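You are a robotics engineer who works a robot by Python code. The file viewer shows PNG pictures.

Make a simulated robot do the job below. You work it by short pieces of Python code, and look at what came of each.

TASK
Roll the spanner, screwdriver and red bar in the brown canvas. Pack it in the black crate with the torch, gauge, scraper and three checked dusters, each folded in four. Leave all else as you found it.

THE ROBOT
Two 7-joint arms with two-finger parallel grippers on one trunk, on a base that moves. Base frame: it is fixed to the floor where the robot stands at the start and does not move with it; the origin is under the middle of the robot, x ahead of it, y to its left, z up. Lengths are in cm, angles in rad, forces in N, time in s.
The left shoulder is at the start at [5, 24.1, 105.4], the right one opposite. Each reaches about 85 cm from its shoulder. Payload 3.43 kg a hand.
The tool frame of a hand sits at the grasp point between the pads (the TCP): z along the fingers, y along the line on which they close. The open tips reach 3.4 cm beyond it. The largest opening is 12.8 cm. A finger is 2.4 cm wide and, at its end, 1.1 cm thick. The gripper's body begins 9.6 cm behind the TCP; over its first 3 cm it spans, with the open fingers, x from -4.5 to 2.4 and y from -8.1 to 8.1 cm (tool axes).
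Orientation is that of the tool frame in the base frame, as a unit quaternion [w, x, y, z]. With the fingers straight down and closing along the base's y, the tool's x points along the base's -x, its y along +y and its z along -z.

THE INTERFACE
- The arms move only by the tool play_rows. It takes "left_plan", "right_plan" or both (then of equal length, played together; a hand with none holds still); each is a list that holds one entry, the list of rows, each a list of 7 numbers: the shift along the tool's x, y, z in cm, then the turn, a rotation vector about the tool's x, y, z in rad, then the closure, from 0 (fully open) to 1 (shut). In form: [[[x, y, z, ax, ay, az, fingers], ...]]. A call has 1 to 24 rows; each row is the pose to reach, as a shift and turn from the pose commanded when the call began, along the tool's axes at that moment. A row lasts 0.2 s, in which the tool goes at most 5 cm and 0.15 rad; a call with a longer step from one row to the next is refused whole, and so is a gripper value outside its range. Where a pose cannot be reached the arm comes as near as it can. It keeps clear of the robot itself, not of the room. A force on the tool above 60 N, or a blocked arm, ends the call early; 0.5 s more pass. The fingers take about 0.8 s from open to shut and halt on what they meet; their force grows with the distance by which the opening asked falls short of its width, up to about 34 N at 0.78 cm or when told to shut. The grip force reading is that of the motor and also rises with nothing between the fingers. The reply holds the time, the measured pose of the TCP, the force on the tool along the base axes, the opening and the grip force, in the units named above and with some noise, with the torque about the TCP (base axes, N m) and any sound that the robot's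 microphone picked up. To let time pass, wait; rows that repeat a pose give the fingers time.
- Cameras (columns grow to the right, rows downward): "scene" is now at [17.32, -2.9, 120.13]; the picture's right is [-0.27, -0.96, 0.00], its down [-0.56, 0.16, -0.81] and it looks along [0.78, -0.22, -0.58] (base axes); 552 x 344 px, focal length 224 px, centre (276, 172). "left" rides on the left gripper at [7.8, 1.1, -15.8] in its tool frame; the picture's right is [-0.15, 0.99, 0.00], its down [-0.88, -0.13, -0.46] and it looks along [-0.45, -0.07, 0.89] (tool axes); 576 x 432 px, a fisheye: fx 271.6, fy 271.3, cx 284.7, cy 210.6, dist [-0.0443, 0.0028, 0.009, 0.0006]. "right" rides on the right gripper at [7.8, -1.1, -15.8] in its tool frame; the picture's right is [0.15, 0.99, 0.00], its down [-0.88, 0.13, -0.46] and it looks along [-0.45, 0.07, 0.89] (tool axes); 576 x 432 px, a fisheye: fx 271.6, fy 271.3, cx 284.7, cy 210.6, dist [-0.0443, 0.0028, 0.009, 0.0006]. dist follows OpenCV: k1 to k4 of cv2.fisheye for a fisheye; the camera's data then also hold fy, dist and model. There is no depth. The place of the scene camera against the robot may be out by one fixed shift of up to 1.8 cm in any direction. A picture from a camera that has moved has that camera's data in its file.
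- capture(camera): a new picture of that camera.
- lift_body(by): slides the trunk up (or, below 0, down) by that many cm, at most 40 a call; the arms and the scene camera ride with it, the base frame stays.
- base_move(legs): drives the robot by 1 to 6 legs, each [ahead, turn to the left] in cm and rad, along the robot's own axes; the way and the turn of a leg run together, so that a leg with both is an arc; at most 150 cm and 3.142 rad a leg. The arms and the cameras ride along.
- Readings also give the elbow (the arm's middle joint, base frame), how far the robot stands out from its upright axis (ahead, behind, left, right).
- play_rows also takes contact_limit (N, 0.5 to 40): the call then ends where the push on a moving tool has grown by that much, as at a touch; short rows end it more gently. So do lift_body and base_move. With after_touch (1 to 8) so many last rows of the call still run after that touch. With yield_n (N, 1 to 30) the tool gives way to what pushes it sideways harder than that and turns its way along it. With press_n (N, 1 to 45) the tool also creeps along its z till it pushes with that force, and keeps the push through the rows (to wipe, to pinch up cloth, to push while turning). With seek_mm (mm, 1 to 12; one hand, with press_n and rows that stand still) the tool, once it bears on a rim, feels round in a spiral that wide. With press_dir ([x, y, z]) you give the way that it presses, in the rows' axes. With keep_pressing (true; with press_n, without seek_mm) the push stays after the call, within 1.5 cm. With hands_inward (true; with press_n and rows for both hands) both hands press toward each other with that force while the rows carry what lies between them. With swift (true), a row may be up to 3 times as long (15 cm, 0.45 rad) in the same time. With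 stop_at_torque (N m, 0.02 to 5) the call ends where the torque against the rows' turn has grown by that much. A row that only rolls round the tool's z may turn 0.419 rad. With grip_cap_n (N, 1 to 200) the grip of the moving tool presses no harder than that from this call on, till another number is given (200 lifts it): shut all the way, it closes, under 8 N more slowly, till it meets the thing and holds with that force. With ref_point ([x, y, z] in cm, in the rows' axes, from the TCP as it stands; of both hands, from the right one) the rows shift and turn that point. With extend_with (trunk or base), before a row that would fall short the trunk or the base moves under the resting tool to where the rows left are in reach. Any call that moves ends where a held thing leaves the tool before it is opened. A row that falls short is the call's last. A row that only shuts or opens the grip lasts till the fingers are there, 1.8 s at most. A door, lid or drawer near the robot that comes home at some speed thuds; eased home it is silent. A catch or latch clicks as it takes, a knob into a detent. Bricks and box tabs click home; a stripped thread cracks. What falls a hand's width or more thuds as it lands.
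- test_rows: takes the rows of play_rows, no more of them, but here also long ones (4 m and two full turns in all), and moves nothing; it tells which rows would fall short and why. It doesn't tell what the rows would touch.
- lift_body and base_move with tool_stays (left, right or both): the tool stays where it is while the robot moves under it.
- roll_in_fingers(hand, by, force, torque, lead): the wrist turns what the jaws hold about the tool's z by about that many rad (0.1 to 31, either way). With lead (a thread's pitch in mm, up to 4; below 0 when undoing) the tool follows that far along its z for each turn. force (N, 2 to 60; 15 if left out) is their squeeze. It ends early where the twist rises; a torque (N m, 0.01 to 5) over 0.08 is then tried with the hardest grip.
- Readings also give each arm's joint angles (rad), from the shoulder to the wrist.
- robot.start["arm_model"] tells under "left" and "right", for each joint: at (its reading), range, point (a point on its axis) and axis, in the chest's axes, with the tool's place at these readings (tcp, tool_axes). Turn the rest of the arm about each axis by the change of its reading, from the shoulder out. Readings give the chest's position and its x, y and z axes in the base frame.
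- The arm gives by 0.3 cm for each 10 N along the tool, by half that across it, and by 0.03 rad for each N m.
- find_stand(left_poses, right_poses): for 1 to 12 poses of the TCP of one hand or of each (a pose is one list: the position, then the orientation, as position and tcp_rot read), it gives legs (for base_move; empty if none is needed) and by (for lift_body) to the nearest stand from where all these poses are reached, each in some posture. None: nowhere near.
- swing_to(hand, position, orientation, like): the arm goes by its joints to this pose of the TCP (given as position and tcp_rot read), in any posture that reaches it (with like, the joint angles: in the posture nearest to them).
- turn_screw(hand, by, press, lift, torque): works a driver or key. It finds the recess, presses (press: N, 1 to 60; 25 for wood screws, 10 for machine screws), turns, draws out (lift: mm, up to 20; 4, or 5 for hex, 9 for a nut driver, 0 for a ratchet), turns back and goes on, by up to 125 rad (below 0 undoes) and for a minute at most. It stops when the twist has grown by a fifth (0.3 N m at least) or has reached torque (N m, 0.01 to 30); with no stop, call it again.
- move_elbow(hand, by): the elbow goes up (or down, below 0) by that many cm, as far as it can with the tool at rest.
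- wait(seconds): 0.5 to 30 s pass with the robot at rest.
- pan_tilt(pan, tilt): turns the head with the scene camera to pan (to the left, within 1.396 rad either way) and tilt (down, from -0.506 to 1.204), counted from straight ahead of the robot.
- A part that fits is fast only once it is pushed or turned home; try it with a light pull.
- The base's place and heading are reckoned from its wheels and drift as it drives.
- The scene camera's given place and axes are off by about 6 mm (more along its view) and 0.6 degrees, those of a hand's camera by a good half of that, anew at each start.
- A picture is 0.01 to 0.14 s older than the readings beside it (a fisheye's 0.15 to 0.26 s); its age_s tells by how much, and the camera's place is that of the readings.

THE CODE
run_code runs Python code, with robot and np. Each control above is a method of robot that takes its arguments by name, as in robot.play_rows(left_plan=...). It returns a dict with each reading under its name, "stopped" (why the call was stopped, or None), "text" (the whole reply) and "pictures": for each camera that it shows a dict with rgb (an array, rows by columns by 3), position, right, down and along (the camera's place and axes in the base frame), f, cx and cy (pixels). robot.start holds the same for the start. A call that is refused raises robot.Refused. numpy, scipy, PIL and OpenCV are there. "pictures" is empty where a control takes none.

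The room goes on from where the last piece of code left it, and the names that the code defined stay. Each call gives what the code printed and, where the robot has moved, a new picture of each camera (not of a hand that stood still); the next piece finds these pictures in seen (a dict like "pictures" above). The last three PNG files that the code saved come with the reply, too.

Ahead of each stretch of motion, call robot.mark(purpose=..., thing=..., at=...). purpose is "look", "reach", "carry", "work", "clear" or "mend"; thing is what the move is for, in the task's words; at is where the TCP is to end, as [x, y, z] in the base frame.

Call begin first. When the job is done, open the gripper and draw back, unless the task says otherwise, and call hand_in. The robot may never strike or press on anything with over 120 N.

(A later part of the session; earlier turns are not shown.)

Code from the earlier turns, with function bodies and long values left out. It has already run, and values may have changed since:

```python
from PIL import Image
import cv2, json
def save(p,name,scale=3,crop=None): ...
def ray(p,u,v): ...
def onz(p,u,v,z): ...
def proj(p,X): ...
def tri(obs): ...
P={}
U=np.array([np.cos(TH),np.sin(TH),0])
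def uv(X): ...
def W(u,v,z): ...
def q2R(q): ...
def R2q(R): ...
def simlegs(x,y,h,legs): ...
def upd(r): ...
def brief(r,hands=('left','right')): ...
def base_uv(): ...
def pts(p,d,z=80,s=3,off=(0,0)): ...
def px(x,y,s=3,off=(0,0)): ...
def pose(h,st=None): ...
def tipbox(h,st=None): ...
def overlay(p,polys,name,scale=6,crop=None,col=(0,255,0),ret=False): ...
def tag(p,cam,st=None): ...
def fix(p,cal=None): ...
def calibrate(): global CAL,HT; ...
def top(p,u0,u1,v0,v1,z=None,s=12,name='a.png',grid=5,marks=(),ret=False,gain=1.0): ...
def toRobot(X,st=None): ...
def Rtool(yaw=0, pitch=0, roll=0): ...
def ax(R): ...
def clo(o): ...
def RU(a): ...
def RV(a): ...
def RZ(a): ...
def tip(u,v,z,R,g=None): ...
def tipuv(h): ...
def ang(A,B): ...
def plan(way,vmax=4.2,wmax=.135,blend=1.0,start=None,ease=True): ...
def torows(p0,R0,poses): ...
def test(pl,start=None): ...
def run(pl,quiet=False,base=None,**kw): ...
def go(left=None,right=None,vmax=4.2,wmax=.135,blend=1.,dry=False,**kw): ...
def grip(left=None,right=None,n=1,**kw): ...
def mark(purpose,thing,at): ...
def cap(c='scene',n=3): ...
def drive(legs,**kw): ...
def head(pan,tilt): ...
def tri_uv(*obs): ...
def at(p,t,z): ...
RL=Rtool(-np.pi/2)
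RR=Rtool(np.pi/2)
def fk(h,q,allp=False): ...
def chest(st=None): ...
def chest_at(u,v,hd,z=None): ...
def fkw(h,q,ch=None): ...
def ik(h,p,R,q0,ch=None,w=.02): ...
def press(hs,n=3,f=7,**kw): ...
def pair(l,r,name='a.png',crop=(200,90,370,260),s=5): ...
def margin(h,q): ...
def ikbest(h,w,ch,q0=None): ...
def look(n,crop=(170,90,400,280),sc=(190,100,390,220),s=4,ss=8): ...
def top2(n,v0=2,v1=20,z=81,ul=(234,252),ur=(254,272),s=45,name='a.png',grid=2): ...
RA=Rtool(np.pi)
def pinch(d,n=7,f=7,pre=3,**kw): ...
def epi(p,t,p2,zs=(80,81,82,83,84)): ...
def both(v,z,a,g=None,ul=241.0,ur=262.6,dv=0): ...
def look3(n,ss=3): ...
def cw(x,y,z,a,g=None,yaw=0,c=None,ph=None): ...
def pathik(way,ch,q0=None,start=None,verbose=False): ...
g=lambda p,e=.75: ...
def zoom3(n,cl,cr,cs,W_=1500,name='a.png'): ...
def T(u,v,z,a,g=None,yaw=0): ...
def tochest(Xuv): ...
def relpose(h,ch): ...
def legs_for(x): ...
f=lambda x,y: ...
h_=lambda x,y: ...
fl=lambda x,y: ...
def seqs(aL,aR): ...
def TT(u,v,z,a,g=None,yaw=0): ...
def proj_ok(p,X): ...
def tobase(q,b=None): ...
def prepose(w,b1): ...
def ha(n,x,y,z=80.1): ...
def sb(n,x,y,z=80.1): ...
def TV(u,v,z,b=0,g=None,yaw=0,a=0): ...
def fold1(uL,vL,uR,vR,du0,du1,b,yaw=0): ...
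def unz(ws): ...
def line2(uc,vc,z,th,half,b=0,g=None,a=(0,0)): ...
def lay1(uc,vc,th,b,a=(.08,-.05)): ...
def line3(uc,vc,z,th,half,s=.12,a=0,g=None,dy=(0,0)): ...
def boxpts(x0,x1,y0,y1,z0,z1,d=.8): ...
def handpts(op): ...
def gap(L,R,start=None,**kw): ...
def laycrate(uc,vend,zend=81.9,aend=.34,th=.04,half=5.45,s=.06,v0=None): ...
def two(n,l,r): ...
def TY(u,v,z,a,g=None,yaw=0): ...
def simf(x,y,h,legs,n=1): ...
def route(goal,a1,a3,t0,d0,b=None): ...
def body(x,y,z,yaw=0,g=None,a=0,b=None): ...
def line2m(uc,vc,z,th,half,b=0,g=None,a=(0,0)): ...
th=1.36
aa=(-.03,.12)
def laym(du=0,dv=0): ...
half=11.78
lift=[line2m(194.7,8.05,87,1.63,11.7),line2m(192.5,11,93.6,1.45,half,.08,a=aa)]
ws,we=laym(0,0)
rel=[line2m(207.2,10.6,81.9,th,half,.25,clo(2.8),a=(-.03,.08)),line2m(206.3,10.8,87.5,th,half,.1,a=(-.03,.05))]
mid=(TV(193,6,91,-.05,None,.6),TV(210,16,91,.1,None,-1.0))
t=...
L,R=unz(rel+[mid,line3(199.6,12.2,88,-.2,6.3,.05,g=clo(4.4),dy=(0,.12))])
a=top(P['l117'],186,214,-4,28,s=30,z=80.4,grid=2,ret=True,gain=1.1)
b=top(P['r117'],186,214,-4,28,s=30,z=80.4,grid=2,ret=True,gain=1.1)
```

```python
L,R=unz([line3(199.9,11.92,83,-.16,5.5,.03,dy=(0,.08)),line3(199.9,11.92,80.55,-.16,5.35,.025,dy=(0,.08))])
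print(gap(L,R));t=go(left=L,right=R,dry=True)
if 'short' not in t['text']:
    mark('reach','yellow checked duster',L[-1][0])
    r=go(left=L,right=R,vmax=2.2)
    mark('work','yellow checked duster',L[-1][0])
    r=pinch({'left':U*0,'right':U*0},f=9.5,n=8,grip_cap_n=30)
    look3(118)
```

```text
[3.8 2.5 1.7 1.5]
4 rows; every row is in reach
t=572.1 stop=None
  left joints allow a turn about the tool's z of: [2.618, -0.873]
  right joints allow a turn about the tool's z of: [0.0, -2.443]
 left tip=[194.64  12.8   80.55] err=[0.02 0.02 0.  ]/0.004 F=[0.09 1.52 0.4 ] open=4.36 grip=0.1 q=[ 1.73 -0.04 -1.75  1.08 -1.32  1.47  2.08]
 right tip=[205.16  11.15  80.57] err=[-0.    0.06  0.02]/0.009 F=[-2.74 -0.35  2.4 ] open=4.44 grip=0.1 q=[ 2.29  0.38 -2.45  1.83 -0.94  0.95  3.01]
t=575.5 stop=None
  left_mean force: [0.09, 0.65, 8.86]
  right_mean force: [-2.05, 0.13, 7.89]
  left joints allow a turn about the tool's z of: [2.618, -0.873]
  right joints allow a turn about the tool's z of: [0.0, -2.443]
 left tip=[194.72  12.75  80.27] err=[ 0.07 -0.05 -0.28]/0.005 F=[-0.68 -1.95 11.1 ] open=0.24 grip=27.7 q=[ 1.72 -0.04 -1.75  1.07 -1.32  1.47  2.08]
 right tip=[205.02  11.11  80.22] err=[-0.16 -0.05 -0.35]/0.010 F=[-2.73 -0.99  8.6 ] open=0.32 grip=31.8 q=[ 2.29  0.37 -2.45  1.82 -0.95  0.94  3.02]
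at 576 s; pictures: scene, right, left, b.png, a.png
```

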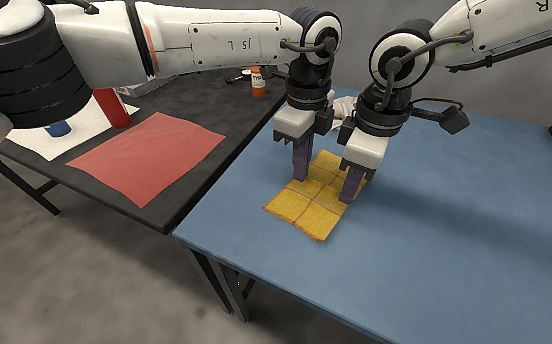

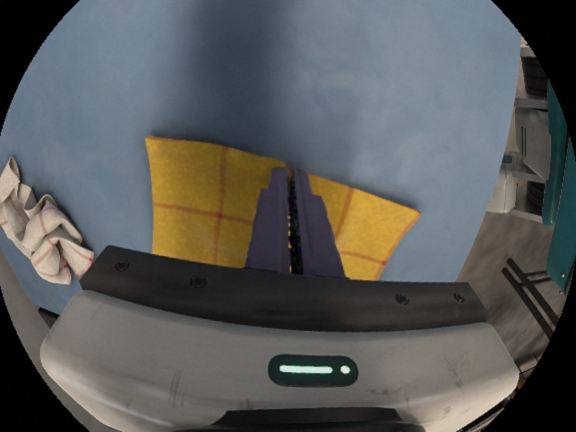

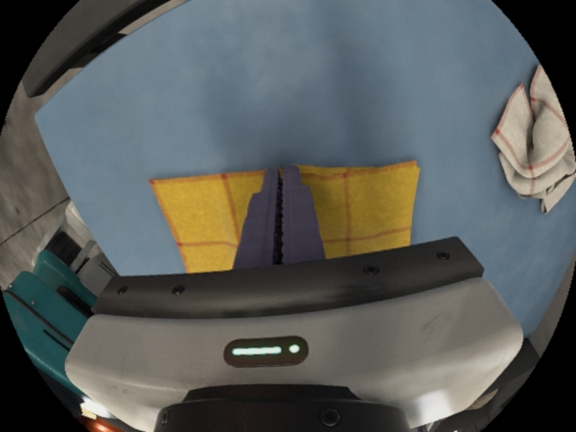

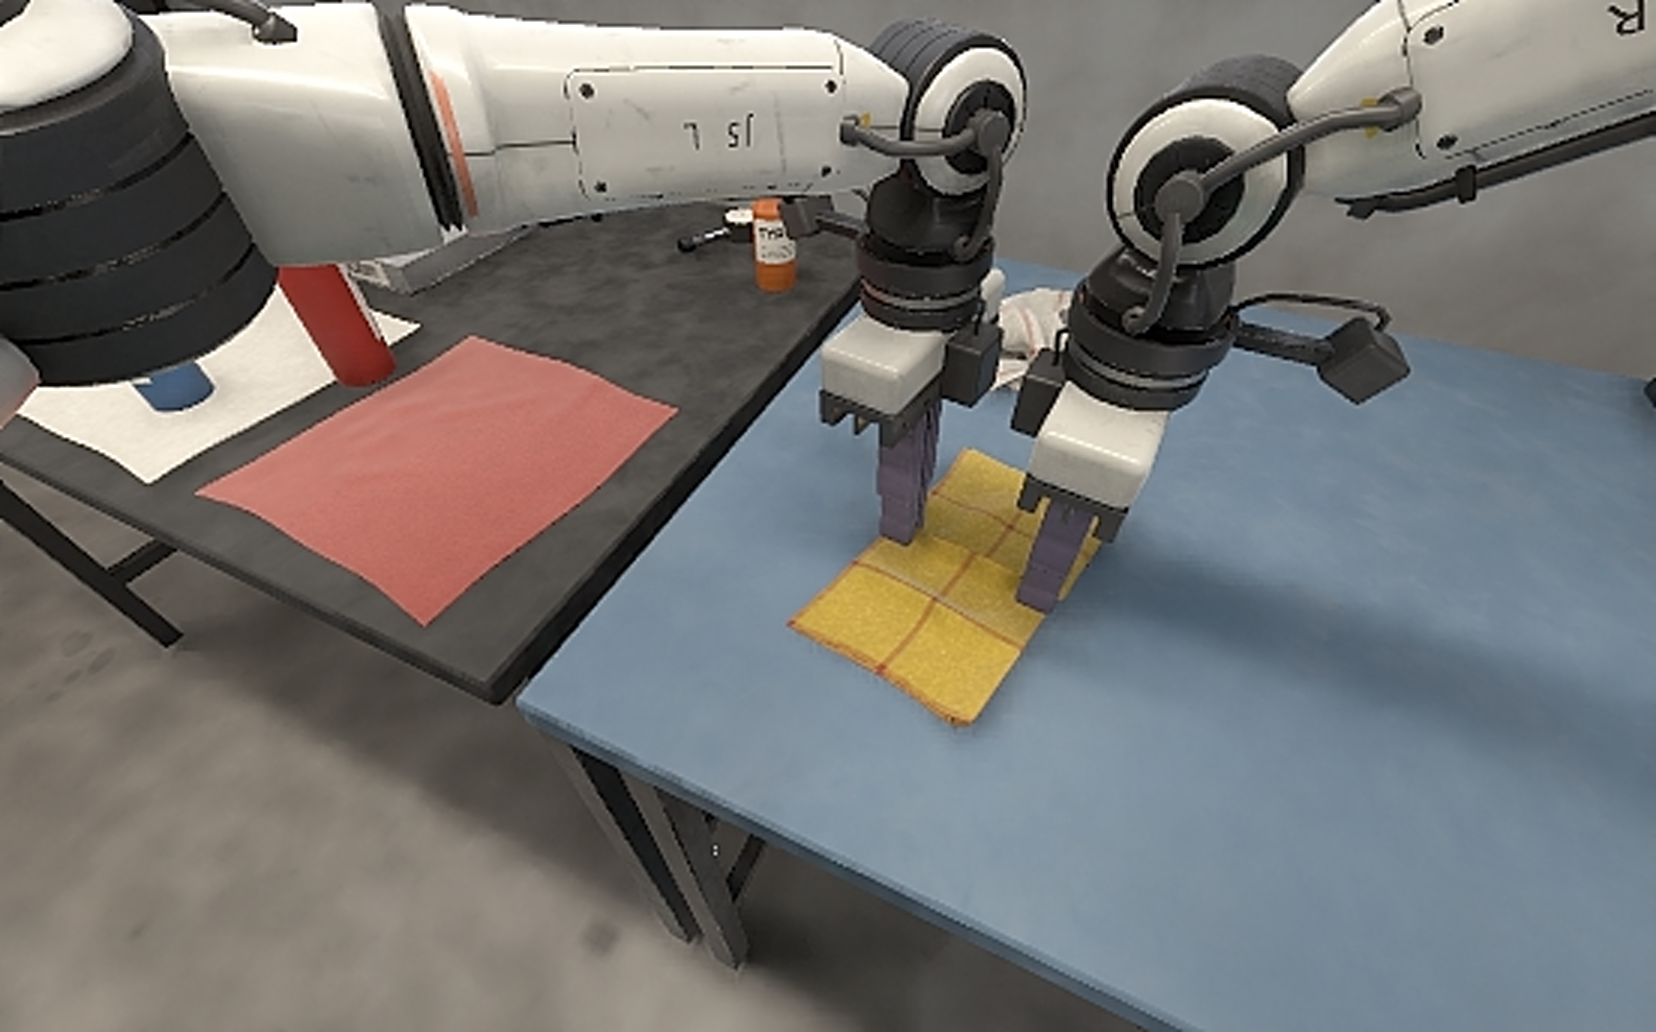

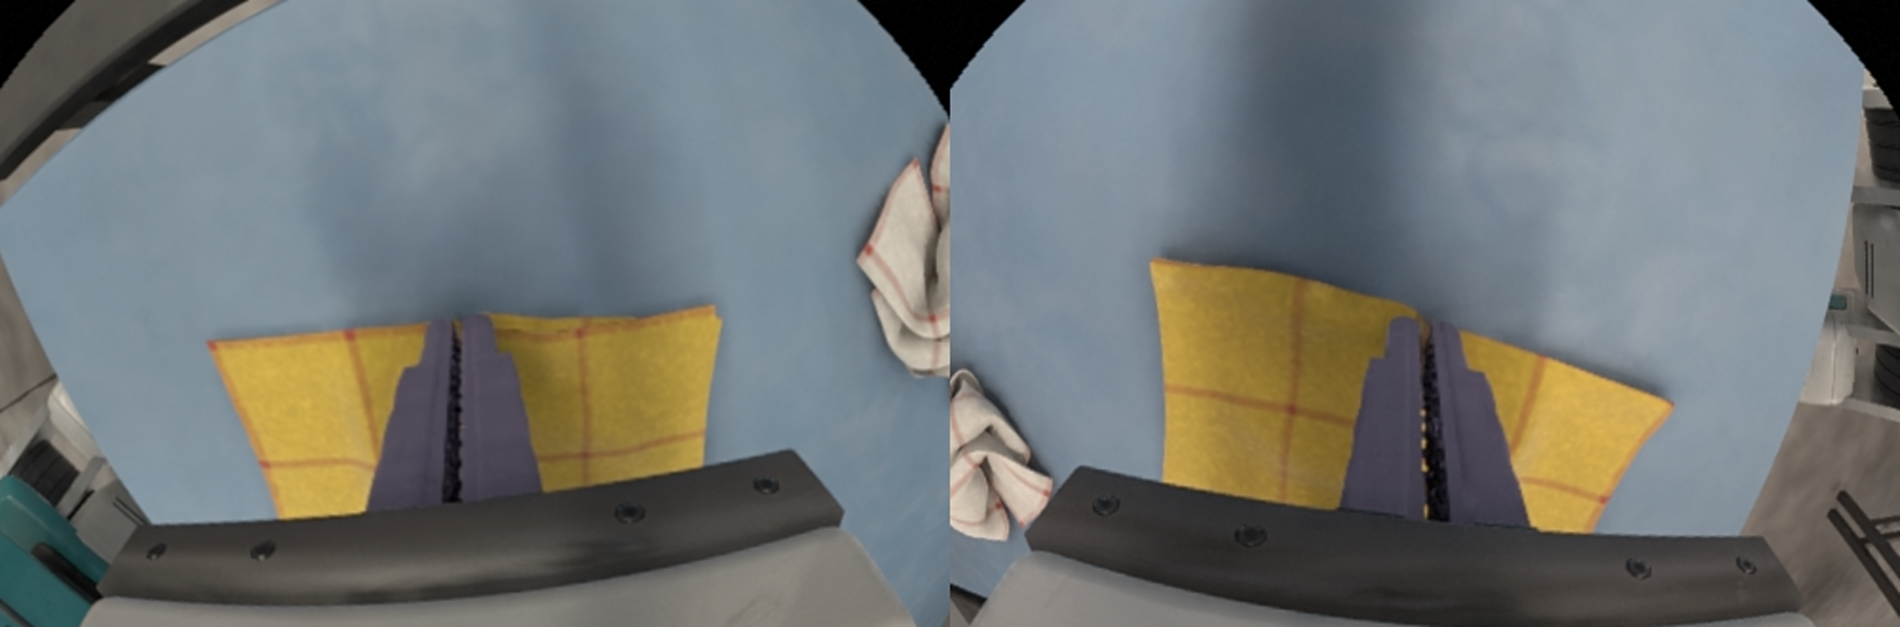

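```python
L,R=unz([line3(199.9,11.9,86,-.16,5.25,.04,dy=(0,.08)),line3(198,10,96,0,5.3,.06,dy=(0,.04))])
t=go(left=L,right=R,vmax=2.2,dry=True)
if 'short' not in t['text']:
    mark('work','yellow checked duster',L[-1][0])
    r=go(left=L,right=R,vmax=2.2)
    look3(119)
```

```text
9 rows; every row is in reach
t=577.8 stop=None
  left joints allow a turn about the tool's z of: [5.236, -0.873]
  right joints allow a turn about the tool's z of: [0.349, -6.109]
 left tip=[192.71   9.99  95.62] err=[ 0.01  0.01 -0.38]/0.008 F=[2.25 1.13 0.1 ] open=0.24 grip=27.6 q=[ 1.97  0.05 -1.61  1.09 -1.16  1.71  2.21]
 right tip=[203.42  10.08  95.67] err=[ 0.12  0.1  -0.33]/0.007 F=[-3.33 -1.1   1.2 ] open=0.32 grip=31.4 q=[ 2.49  0.41 -2.27  1.66 -0.73  1.31  2.8 ]
at 579 s; pictures: scene, right, left, b.png, a.png
```

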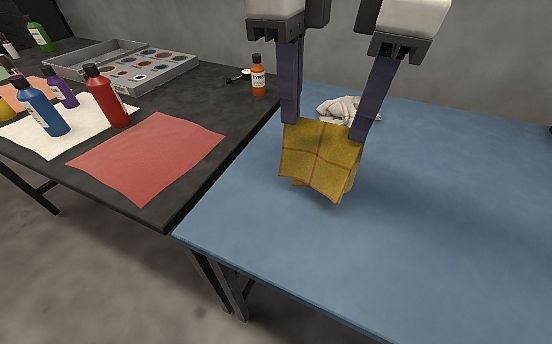

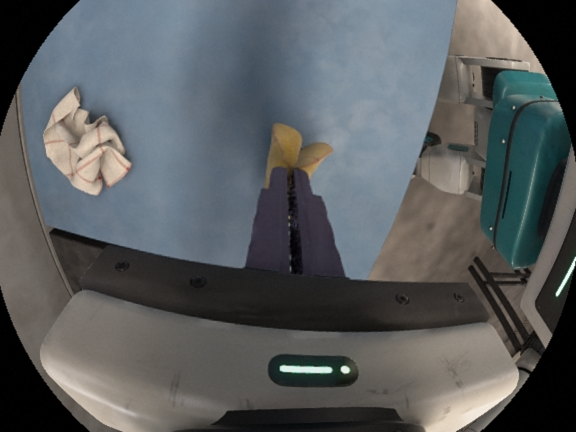

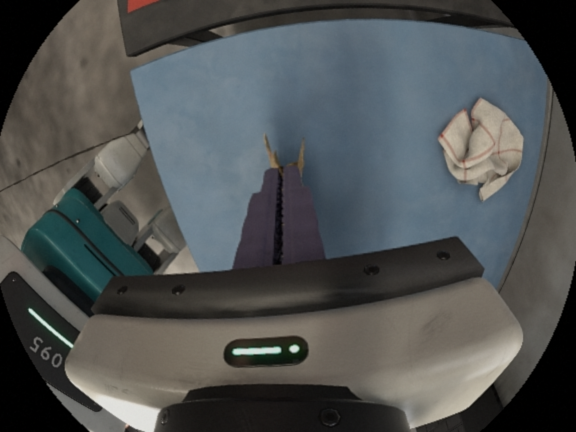

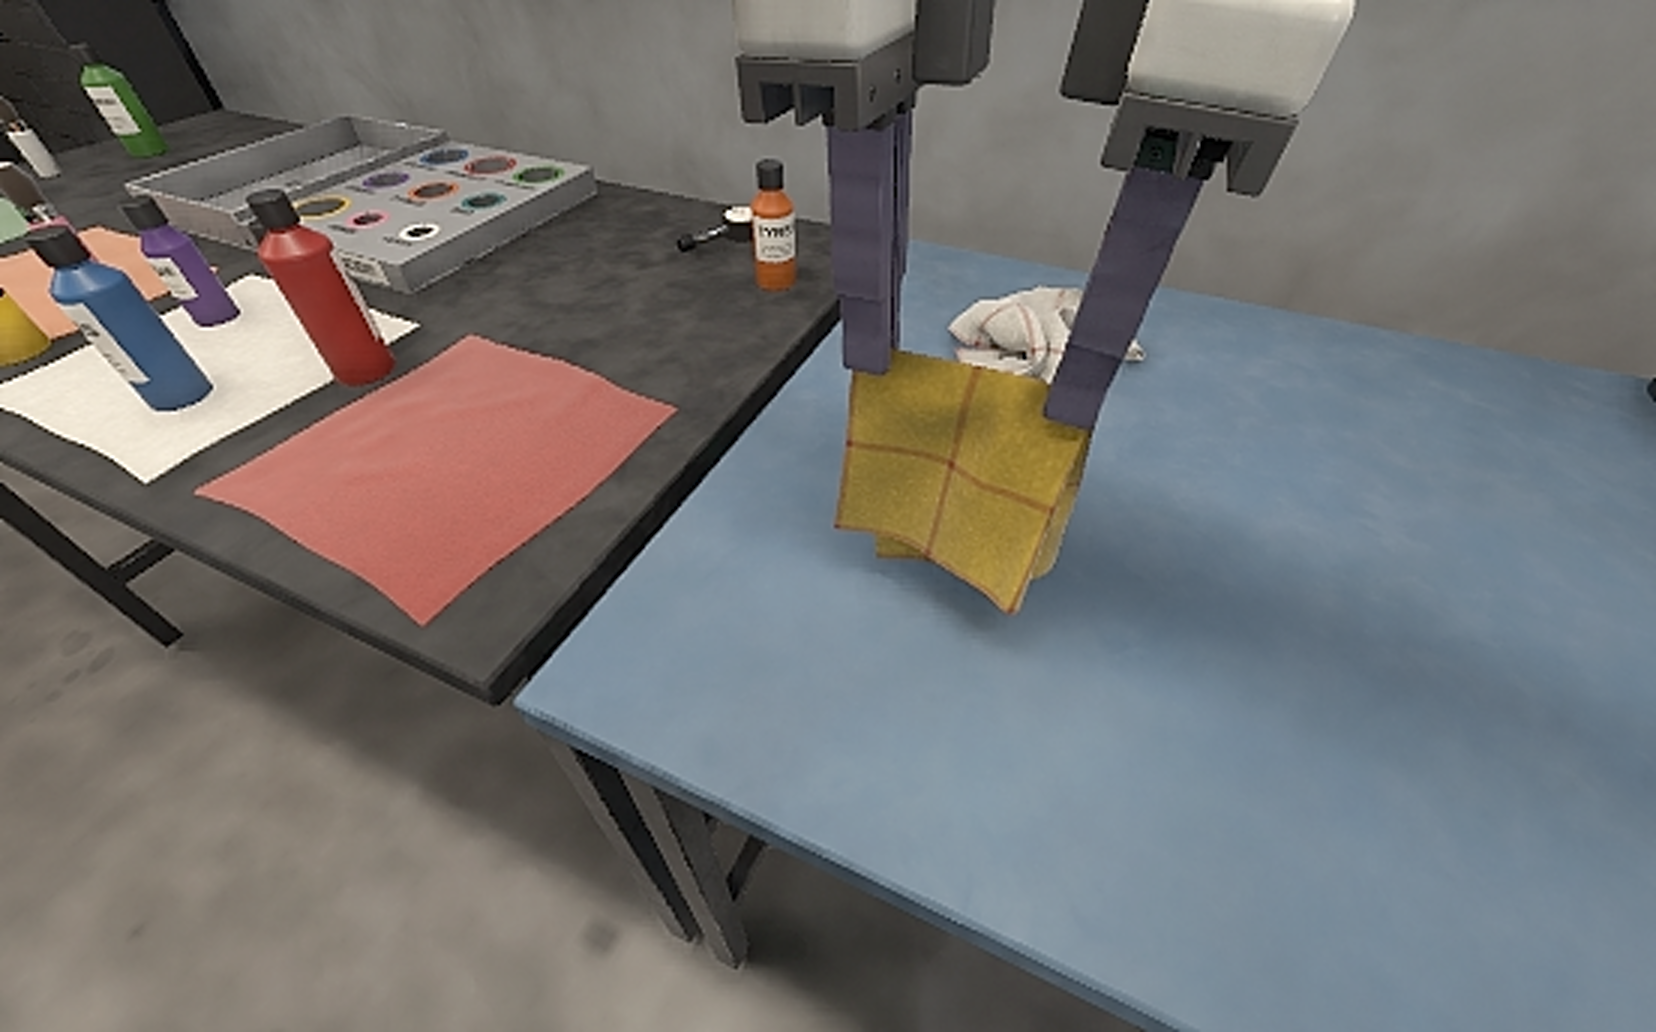

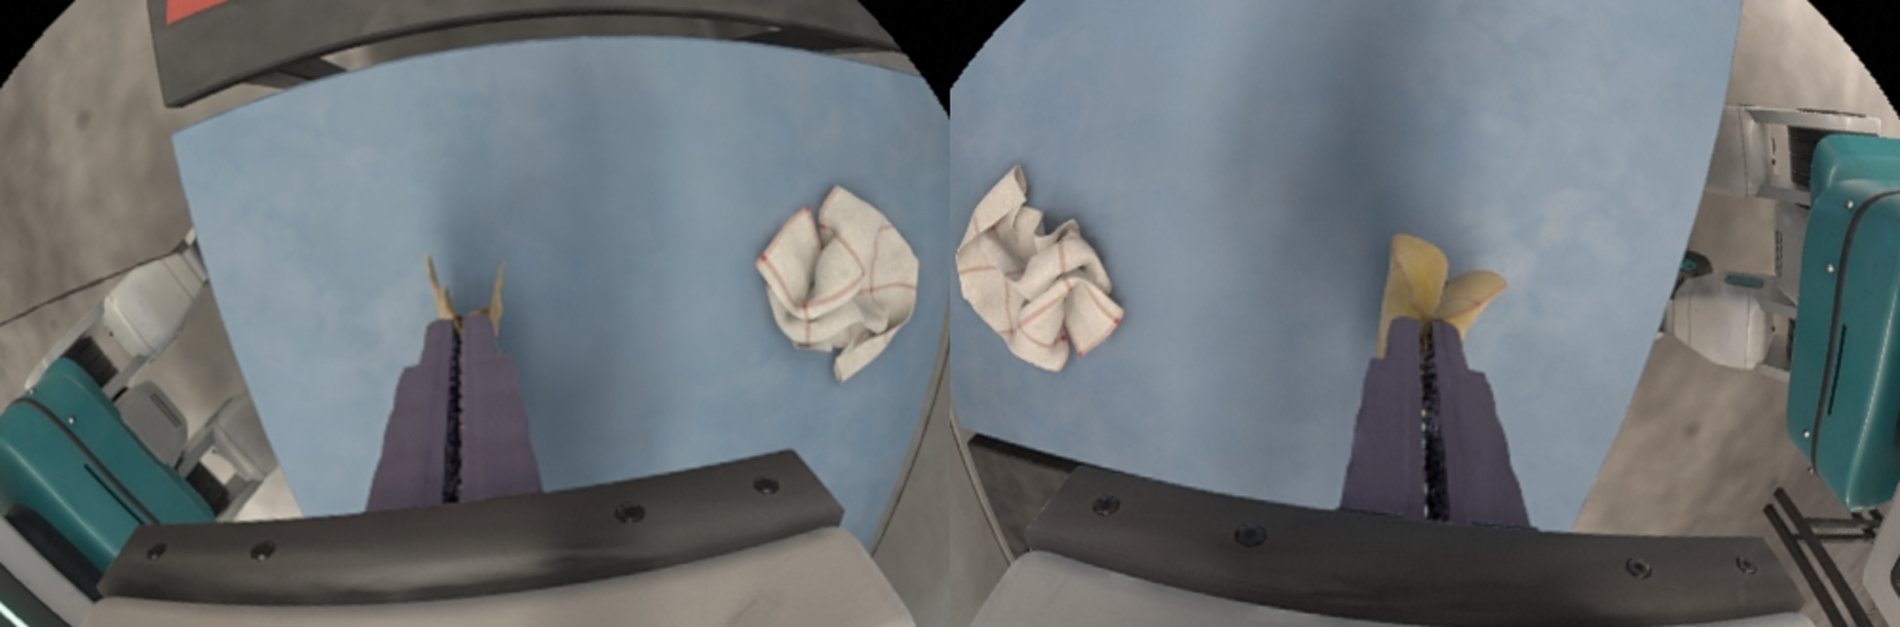

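```python
a=cv2.resize(g(P['l119'],.8)[115:215,235:335],None,fx=8,fy=8,interpolation=cv2.INTER_CUBIC)
b=cv2.resize(g(P['s119'],.7)[110:210,270:370],None,fx=8,fy=8,interpolation=cv2.INTER_CUBIC)
Image.fromarray(np.hstack([a,b])).save('a.png')
print('outer near corner',tri_uv((P['s119'],px(837,527,3,(0,0))),(P['l119'],(40+428/1.9,254/1.9))))
print('low corner ->',tri_uv((P['s119'],px(878,556,3,(0,0))),(P['l119'],(40+503/1.9,262/1.9))),tri_uv((P['s119'],px(878,556,3,(0,0))),(P['l119'],(40+449/1.9,288/1.9))))
print('fold corner near',tri_uv((P['s119'],px(1012,612,3,(0,0))),(P['r119'],(40+(1505-950)/1.9,284/1.9))))
```

```text
outer near corner (array([191.76,   8.18,  83.49]), array([0.09, 0.09]))
low corner -> (array([194.06,  12.46,  77.53]), array([0.65, 0.65])) (array([194.71,   8.81,  81.4 ]), array([0.08, 0.08]))
fold corner near (array([203.82,   4.92,  85.31]), array([0.2, 0.2]))
at 579 s; pictures: a.png
```

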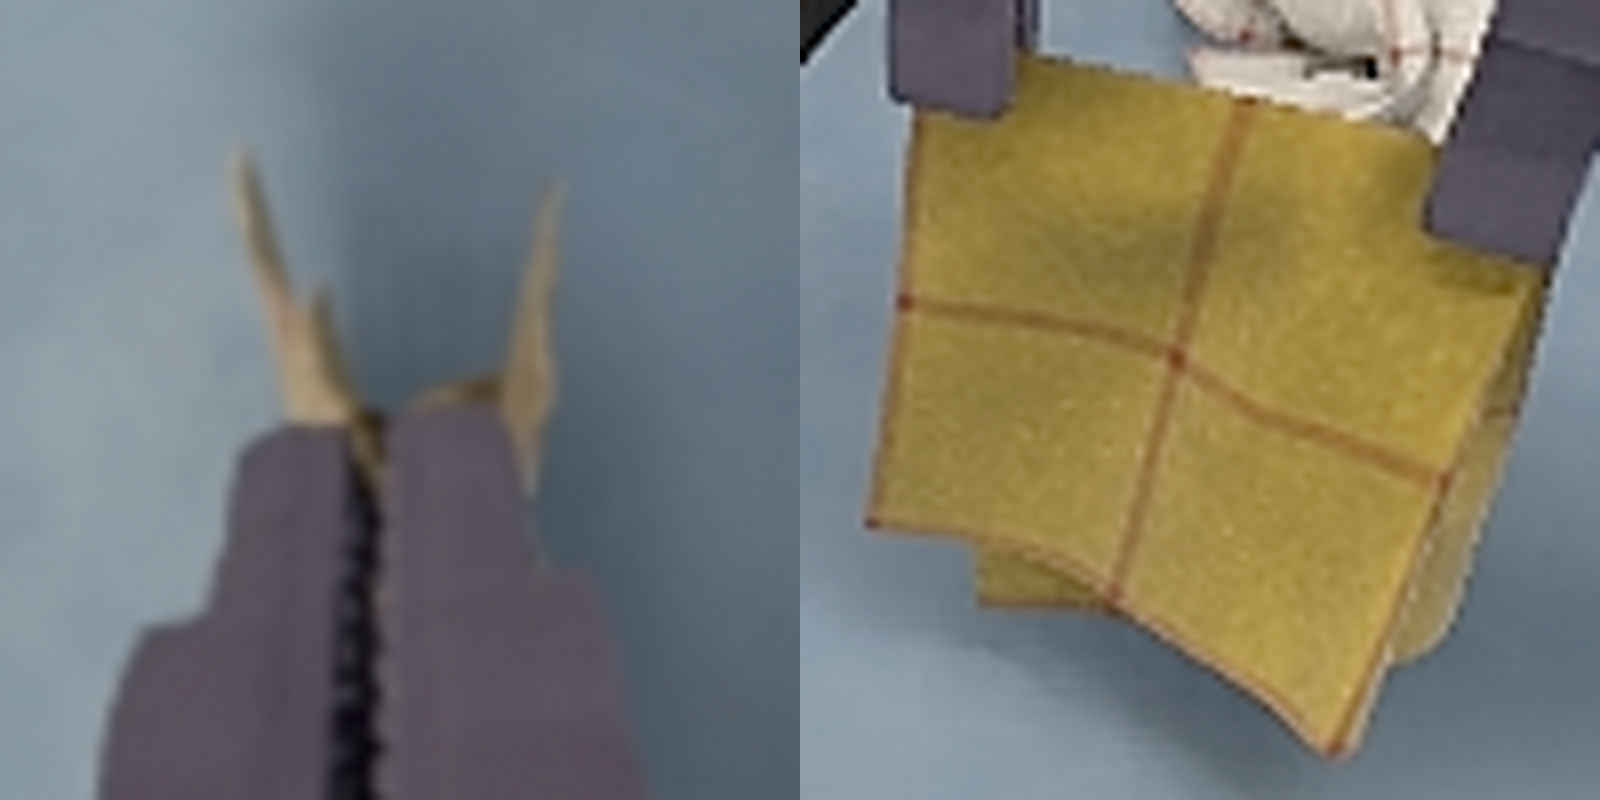

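```python
import inspect
look3(120)
print(base_uv(), tipuv('left') if True else None)
```

```text
[210.37 -35.73   1.99] [192.71   9.99  95.62]
at 579 s; pictures: b.png, a.png
```

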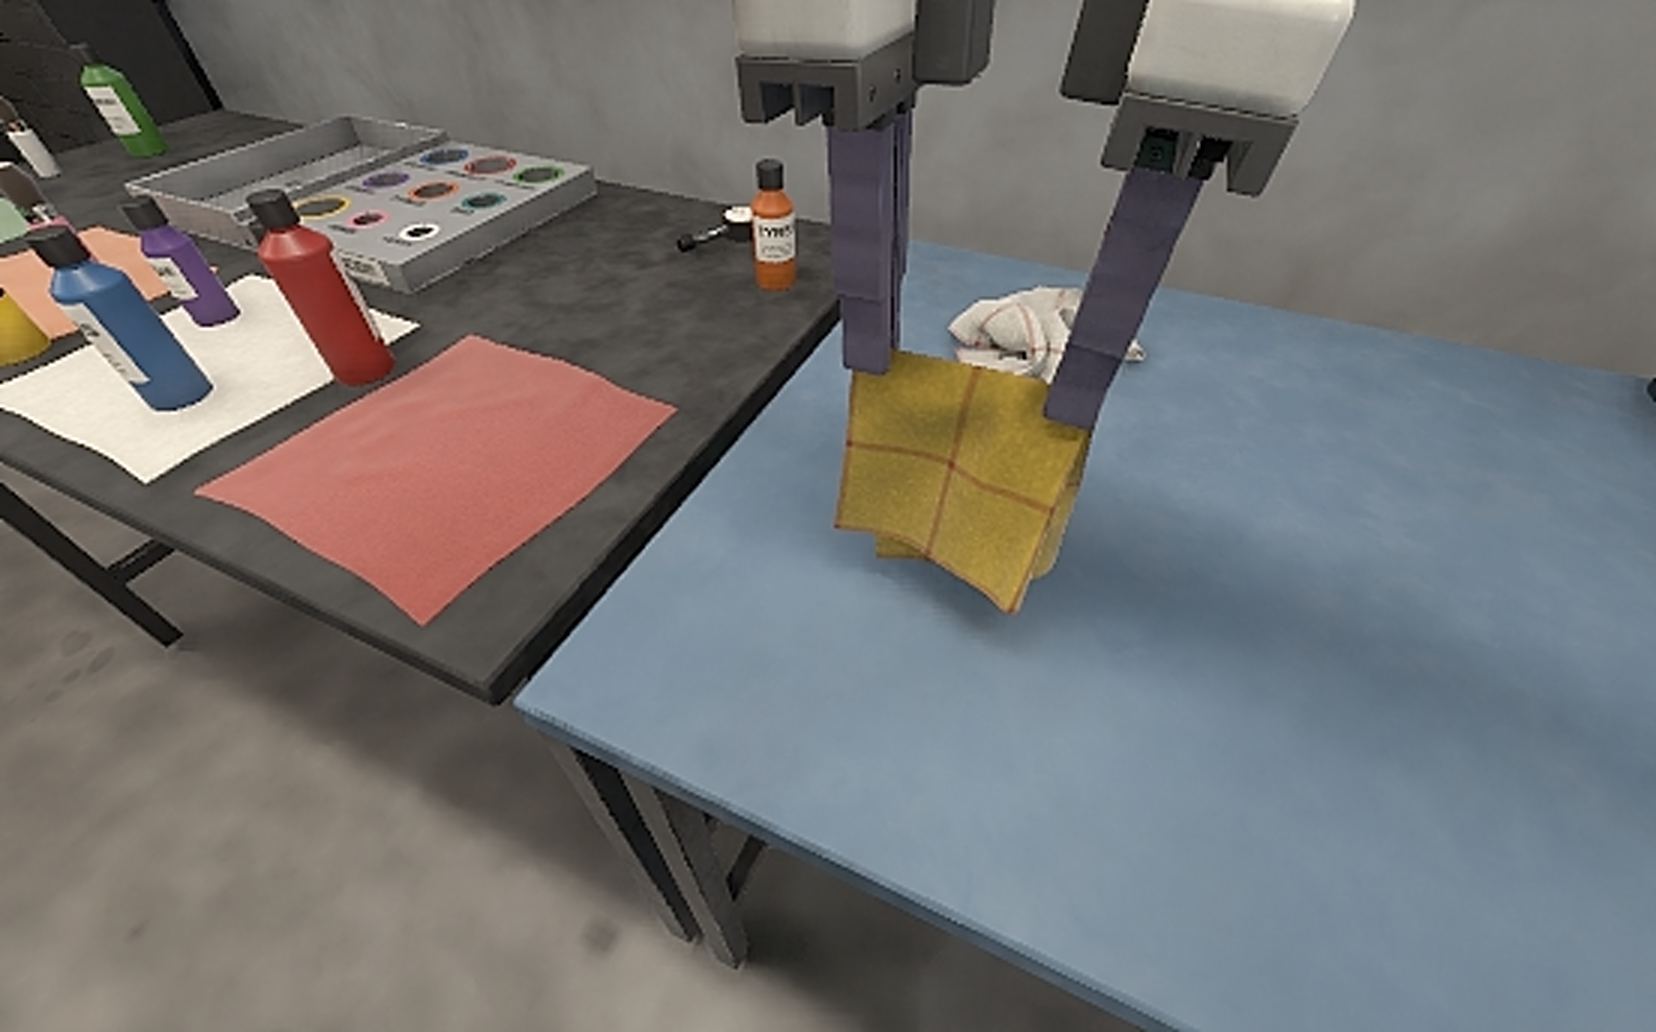

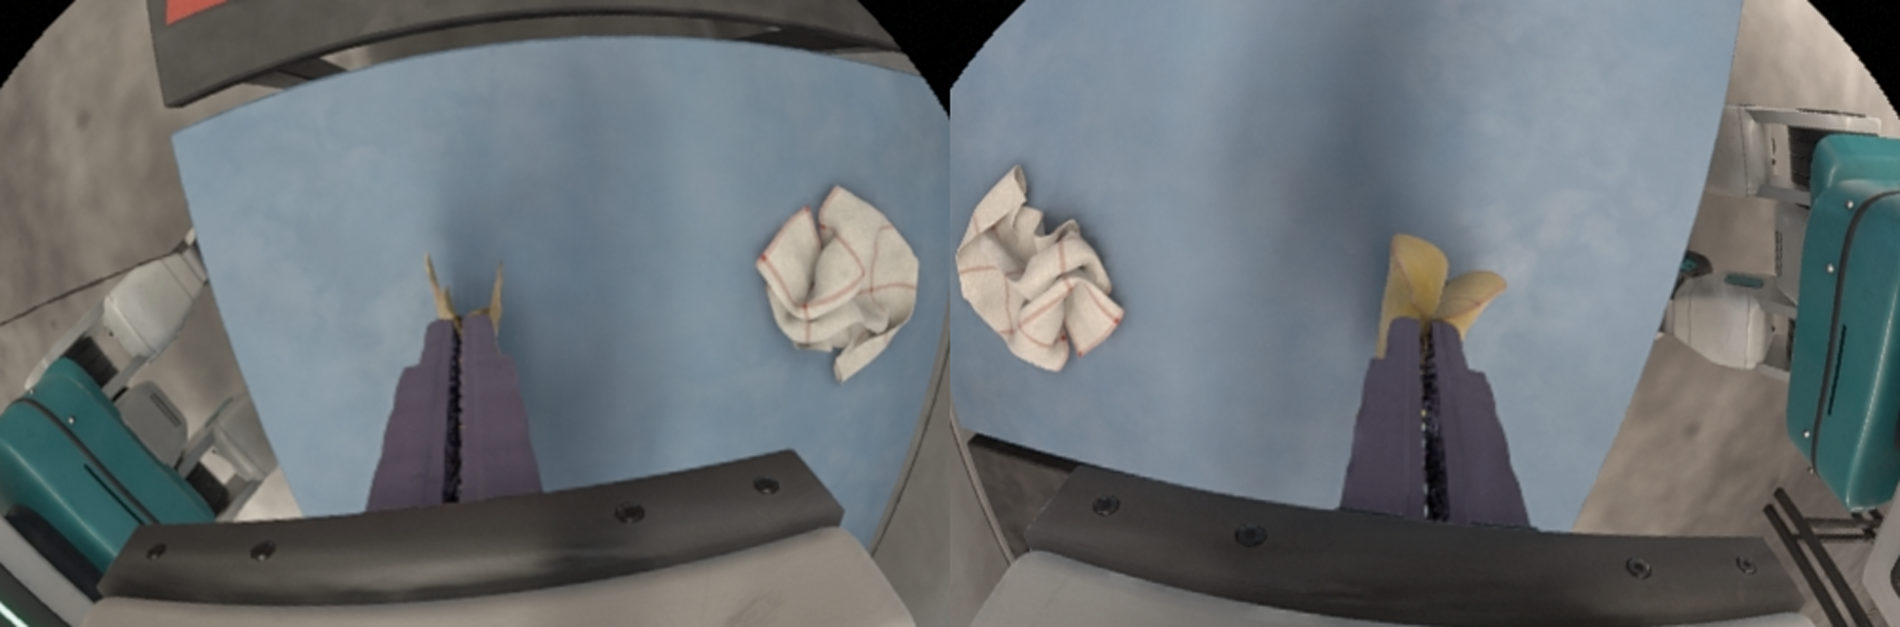

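```python
print(RA,RL,RR)
for a1,a3,t0,d0 in((-12,14,-1.6,55),(-15,10,-1.8,55),(-10,10,-1.8,60),(0,12,-1.9,55)):
    route(np.array([276,-30.3,1.6]),a1,a3,t0,d0)
```

```text
[[ 0.34  0.94  0.  ]
 [ 0.94 -0.34  0.  ]
 [ 0.    0.   -1.  ]] [[-0.94  0.34  0.  ]
 [ 0.34  0.94  0.  ]
 [ 0.    0.   -1.  ]] [[ 0.94 -0.34  0.  ]
 [-0.34 -0.94  0.  ]
 [ 0.    0.   -1.  ]]
[[-12.0, -1.91], [62.58, 0.0], [14.0, 1.52]] chest corner v max -12.9 u range 205.0 276.0
[[-15.0, -1.84], [66.72, 0.0], [10.0, 1.45]] chest corner v max -12.4 u range 204.0 276.0
[[-10.0, -1.9], [64.22, 0.0], [10.0, 1.51]] chest corner v max -12.3 u range 206.0 276.0
[[0.0, -2.03], [58.07, 0.0], [12.0, 1.64]] chest corner v max -12.6 u range 210.0 276.0
at 579 s; pictures: none, as the robot has not moved
```

```python
b1=np.array([276,-30.3,1.6])
w=line3(275,14,100,.06,5.3,.06)
wl,wr=prepose(w[0],b1),prepose(w[1],b1)
print(uv(wl[0]),uv(wr[0]),gap([wl],[wr]))
go([wl],[wr],dry=True)
mark('carry','yellow checked duster',W(276.5,38.3,85.3))
r=go([wl],[wr],vmax=2,wmax=.08)
if not r['stopped']:
    legs=route(b1,-12,14,-1.6,55)
    drive(legs)
look3(121)
```

```text
[187.61   2.45 103.39] [197.51   7.25 103.39] [3.  2.9 2.9 3.  3.1]
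5 rows; every row is in reach
t=580.8 stop=None
  left joints allow a turn about the tool's z of: [5.76, -0.698]
  right joints allow a turn about the tool's z of: [0.873, -5.76]
 left tip=[187.77   2.51  99.93] err=[-0.02 -0.05 -0.07]/0.007 F=[0.36 0.77 1.6 ] open=0.24 grip=27.2 q=[ 2.1   0.36 -1.6   1.48 -1.07  1.7   2.77]
 right tip=[197.34   7.16  99.9 ] err=[ 0.  -0.  -0.1]/0.003 F=[-0.9  -0.75  2.3 ] open=0.32 grip=31.3 q=[ 2.43  0.26 -2.09  1.46 -0.7   1.46  2.48]
[[-12.0, -1.91], [62.58, 0.0], [14.0, 1.52]] chest corner v max -12.9 u range 205.0 276.0
t=593.3 stop=None
base [276.1  -28.58   1.59] [51.0, 28.0, 39.0, 38.0]
at 594 s; pictures: scene, right, left, b.png, a.png
```

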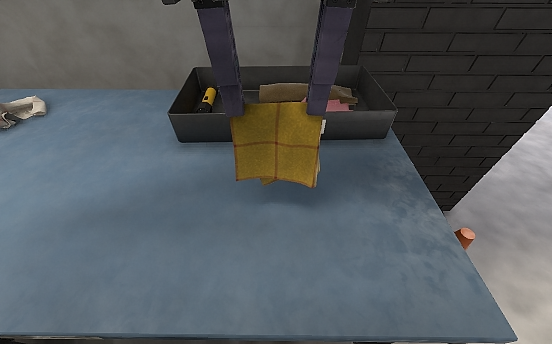

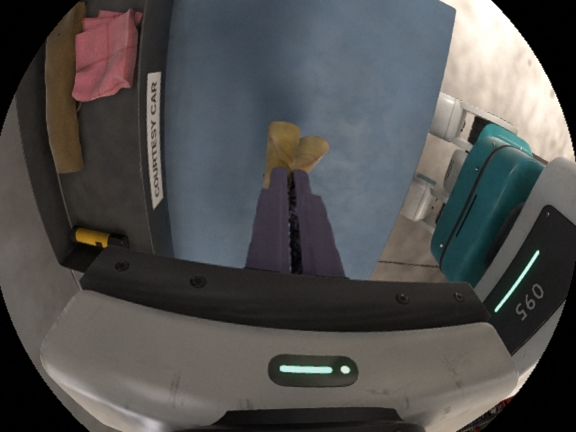

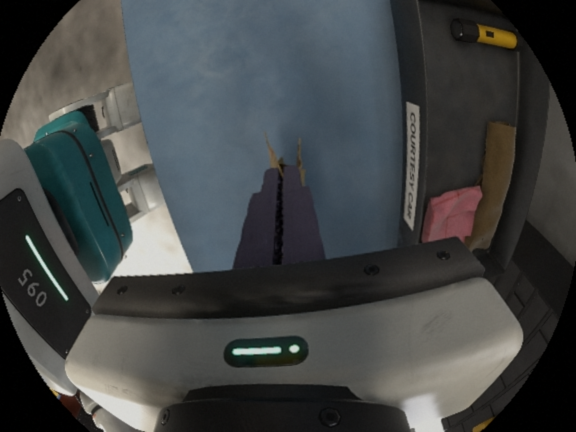

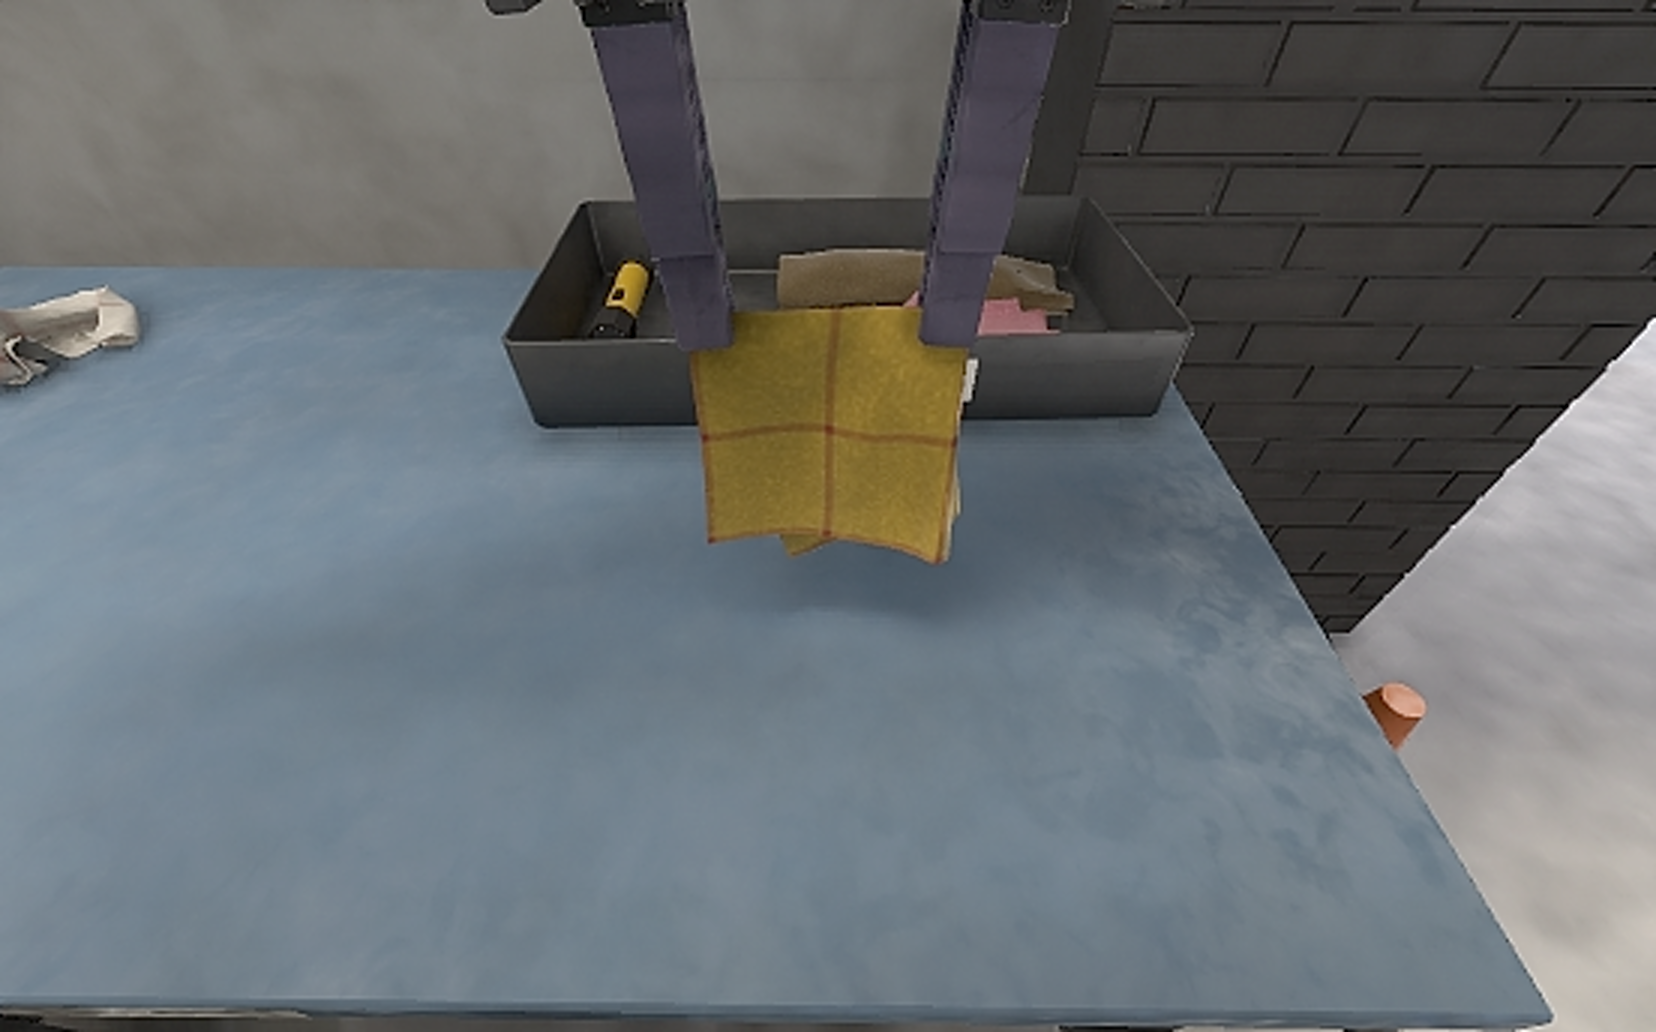

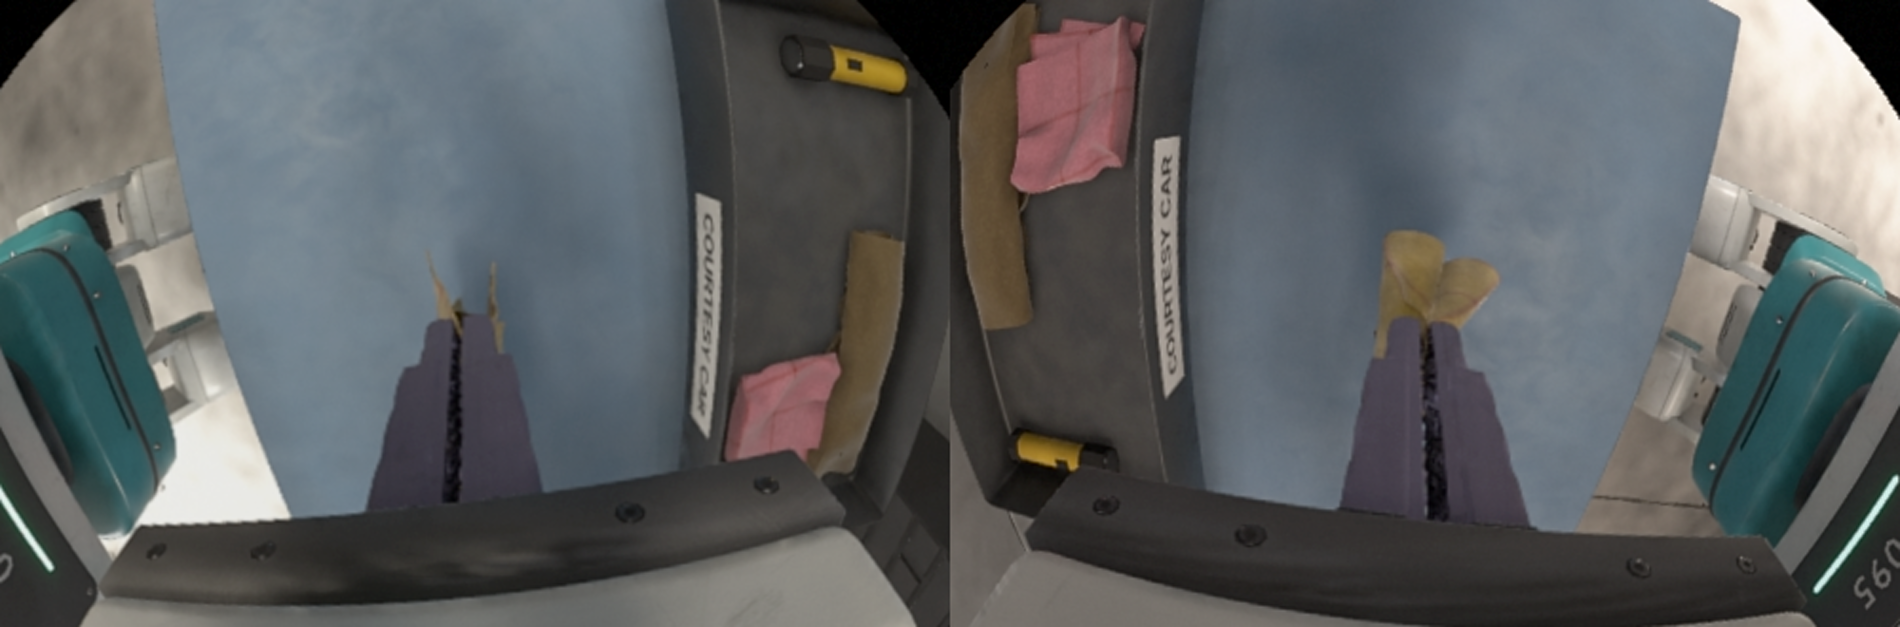

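```python
for nm,xy in dict(fl=(505,340),fr=(1192,328),br=(1085,197),bl=(583,202)).items(): print(nm,sb(121,*xy,88.2))
print('bench front',sb(121,300,1000,80),sb(121,1400,1014,80))
a=top(P['l121'],245,305,26,64,z=81,s=16,ret=True,gain=1.5);b=top(P['r121'],245,305,26,64,z=81,s=16,ret=True,gain=1.5)
Image.fromarray(np.hstack([a,b])).save('a.png')
save(P['s121']['rgb'][90:200,215:345],'b.png',9)
print(tipuv('left'),tipuv('right'))
print(tri_uv((P['s121'],px(710,541,3,(0,0))),(P['l121'],(40+428/1.9,252/1.9))))
```

```text
fl [250.6   33.23  88.2 ]
fr [304.04  36.54  88.2 ]
br [302.11  63.45  88.2 ]
bl [248.98  60.4   88.2 ]
bench front [253.4   -7.05  80.  ] [301.1   -6.39  80.  ]
[270.35  15.    99.9 ] [281.01  15.46  99.9 ]
(array([269.33,  13.22,  87.9 ]), array([0.05, 0.05]))
at 594 s; pictures: a.png, b.png
```

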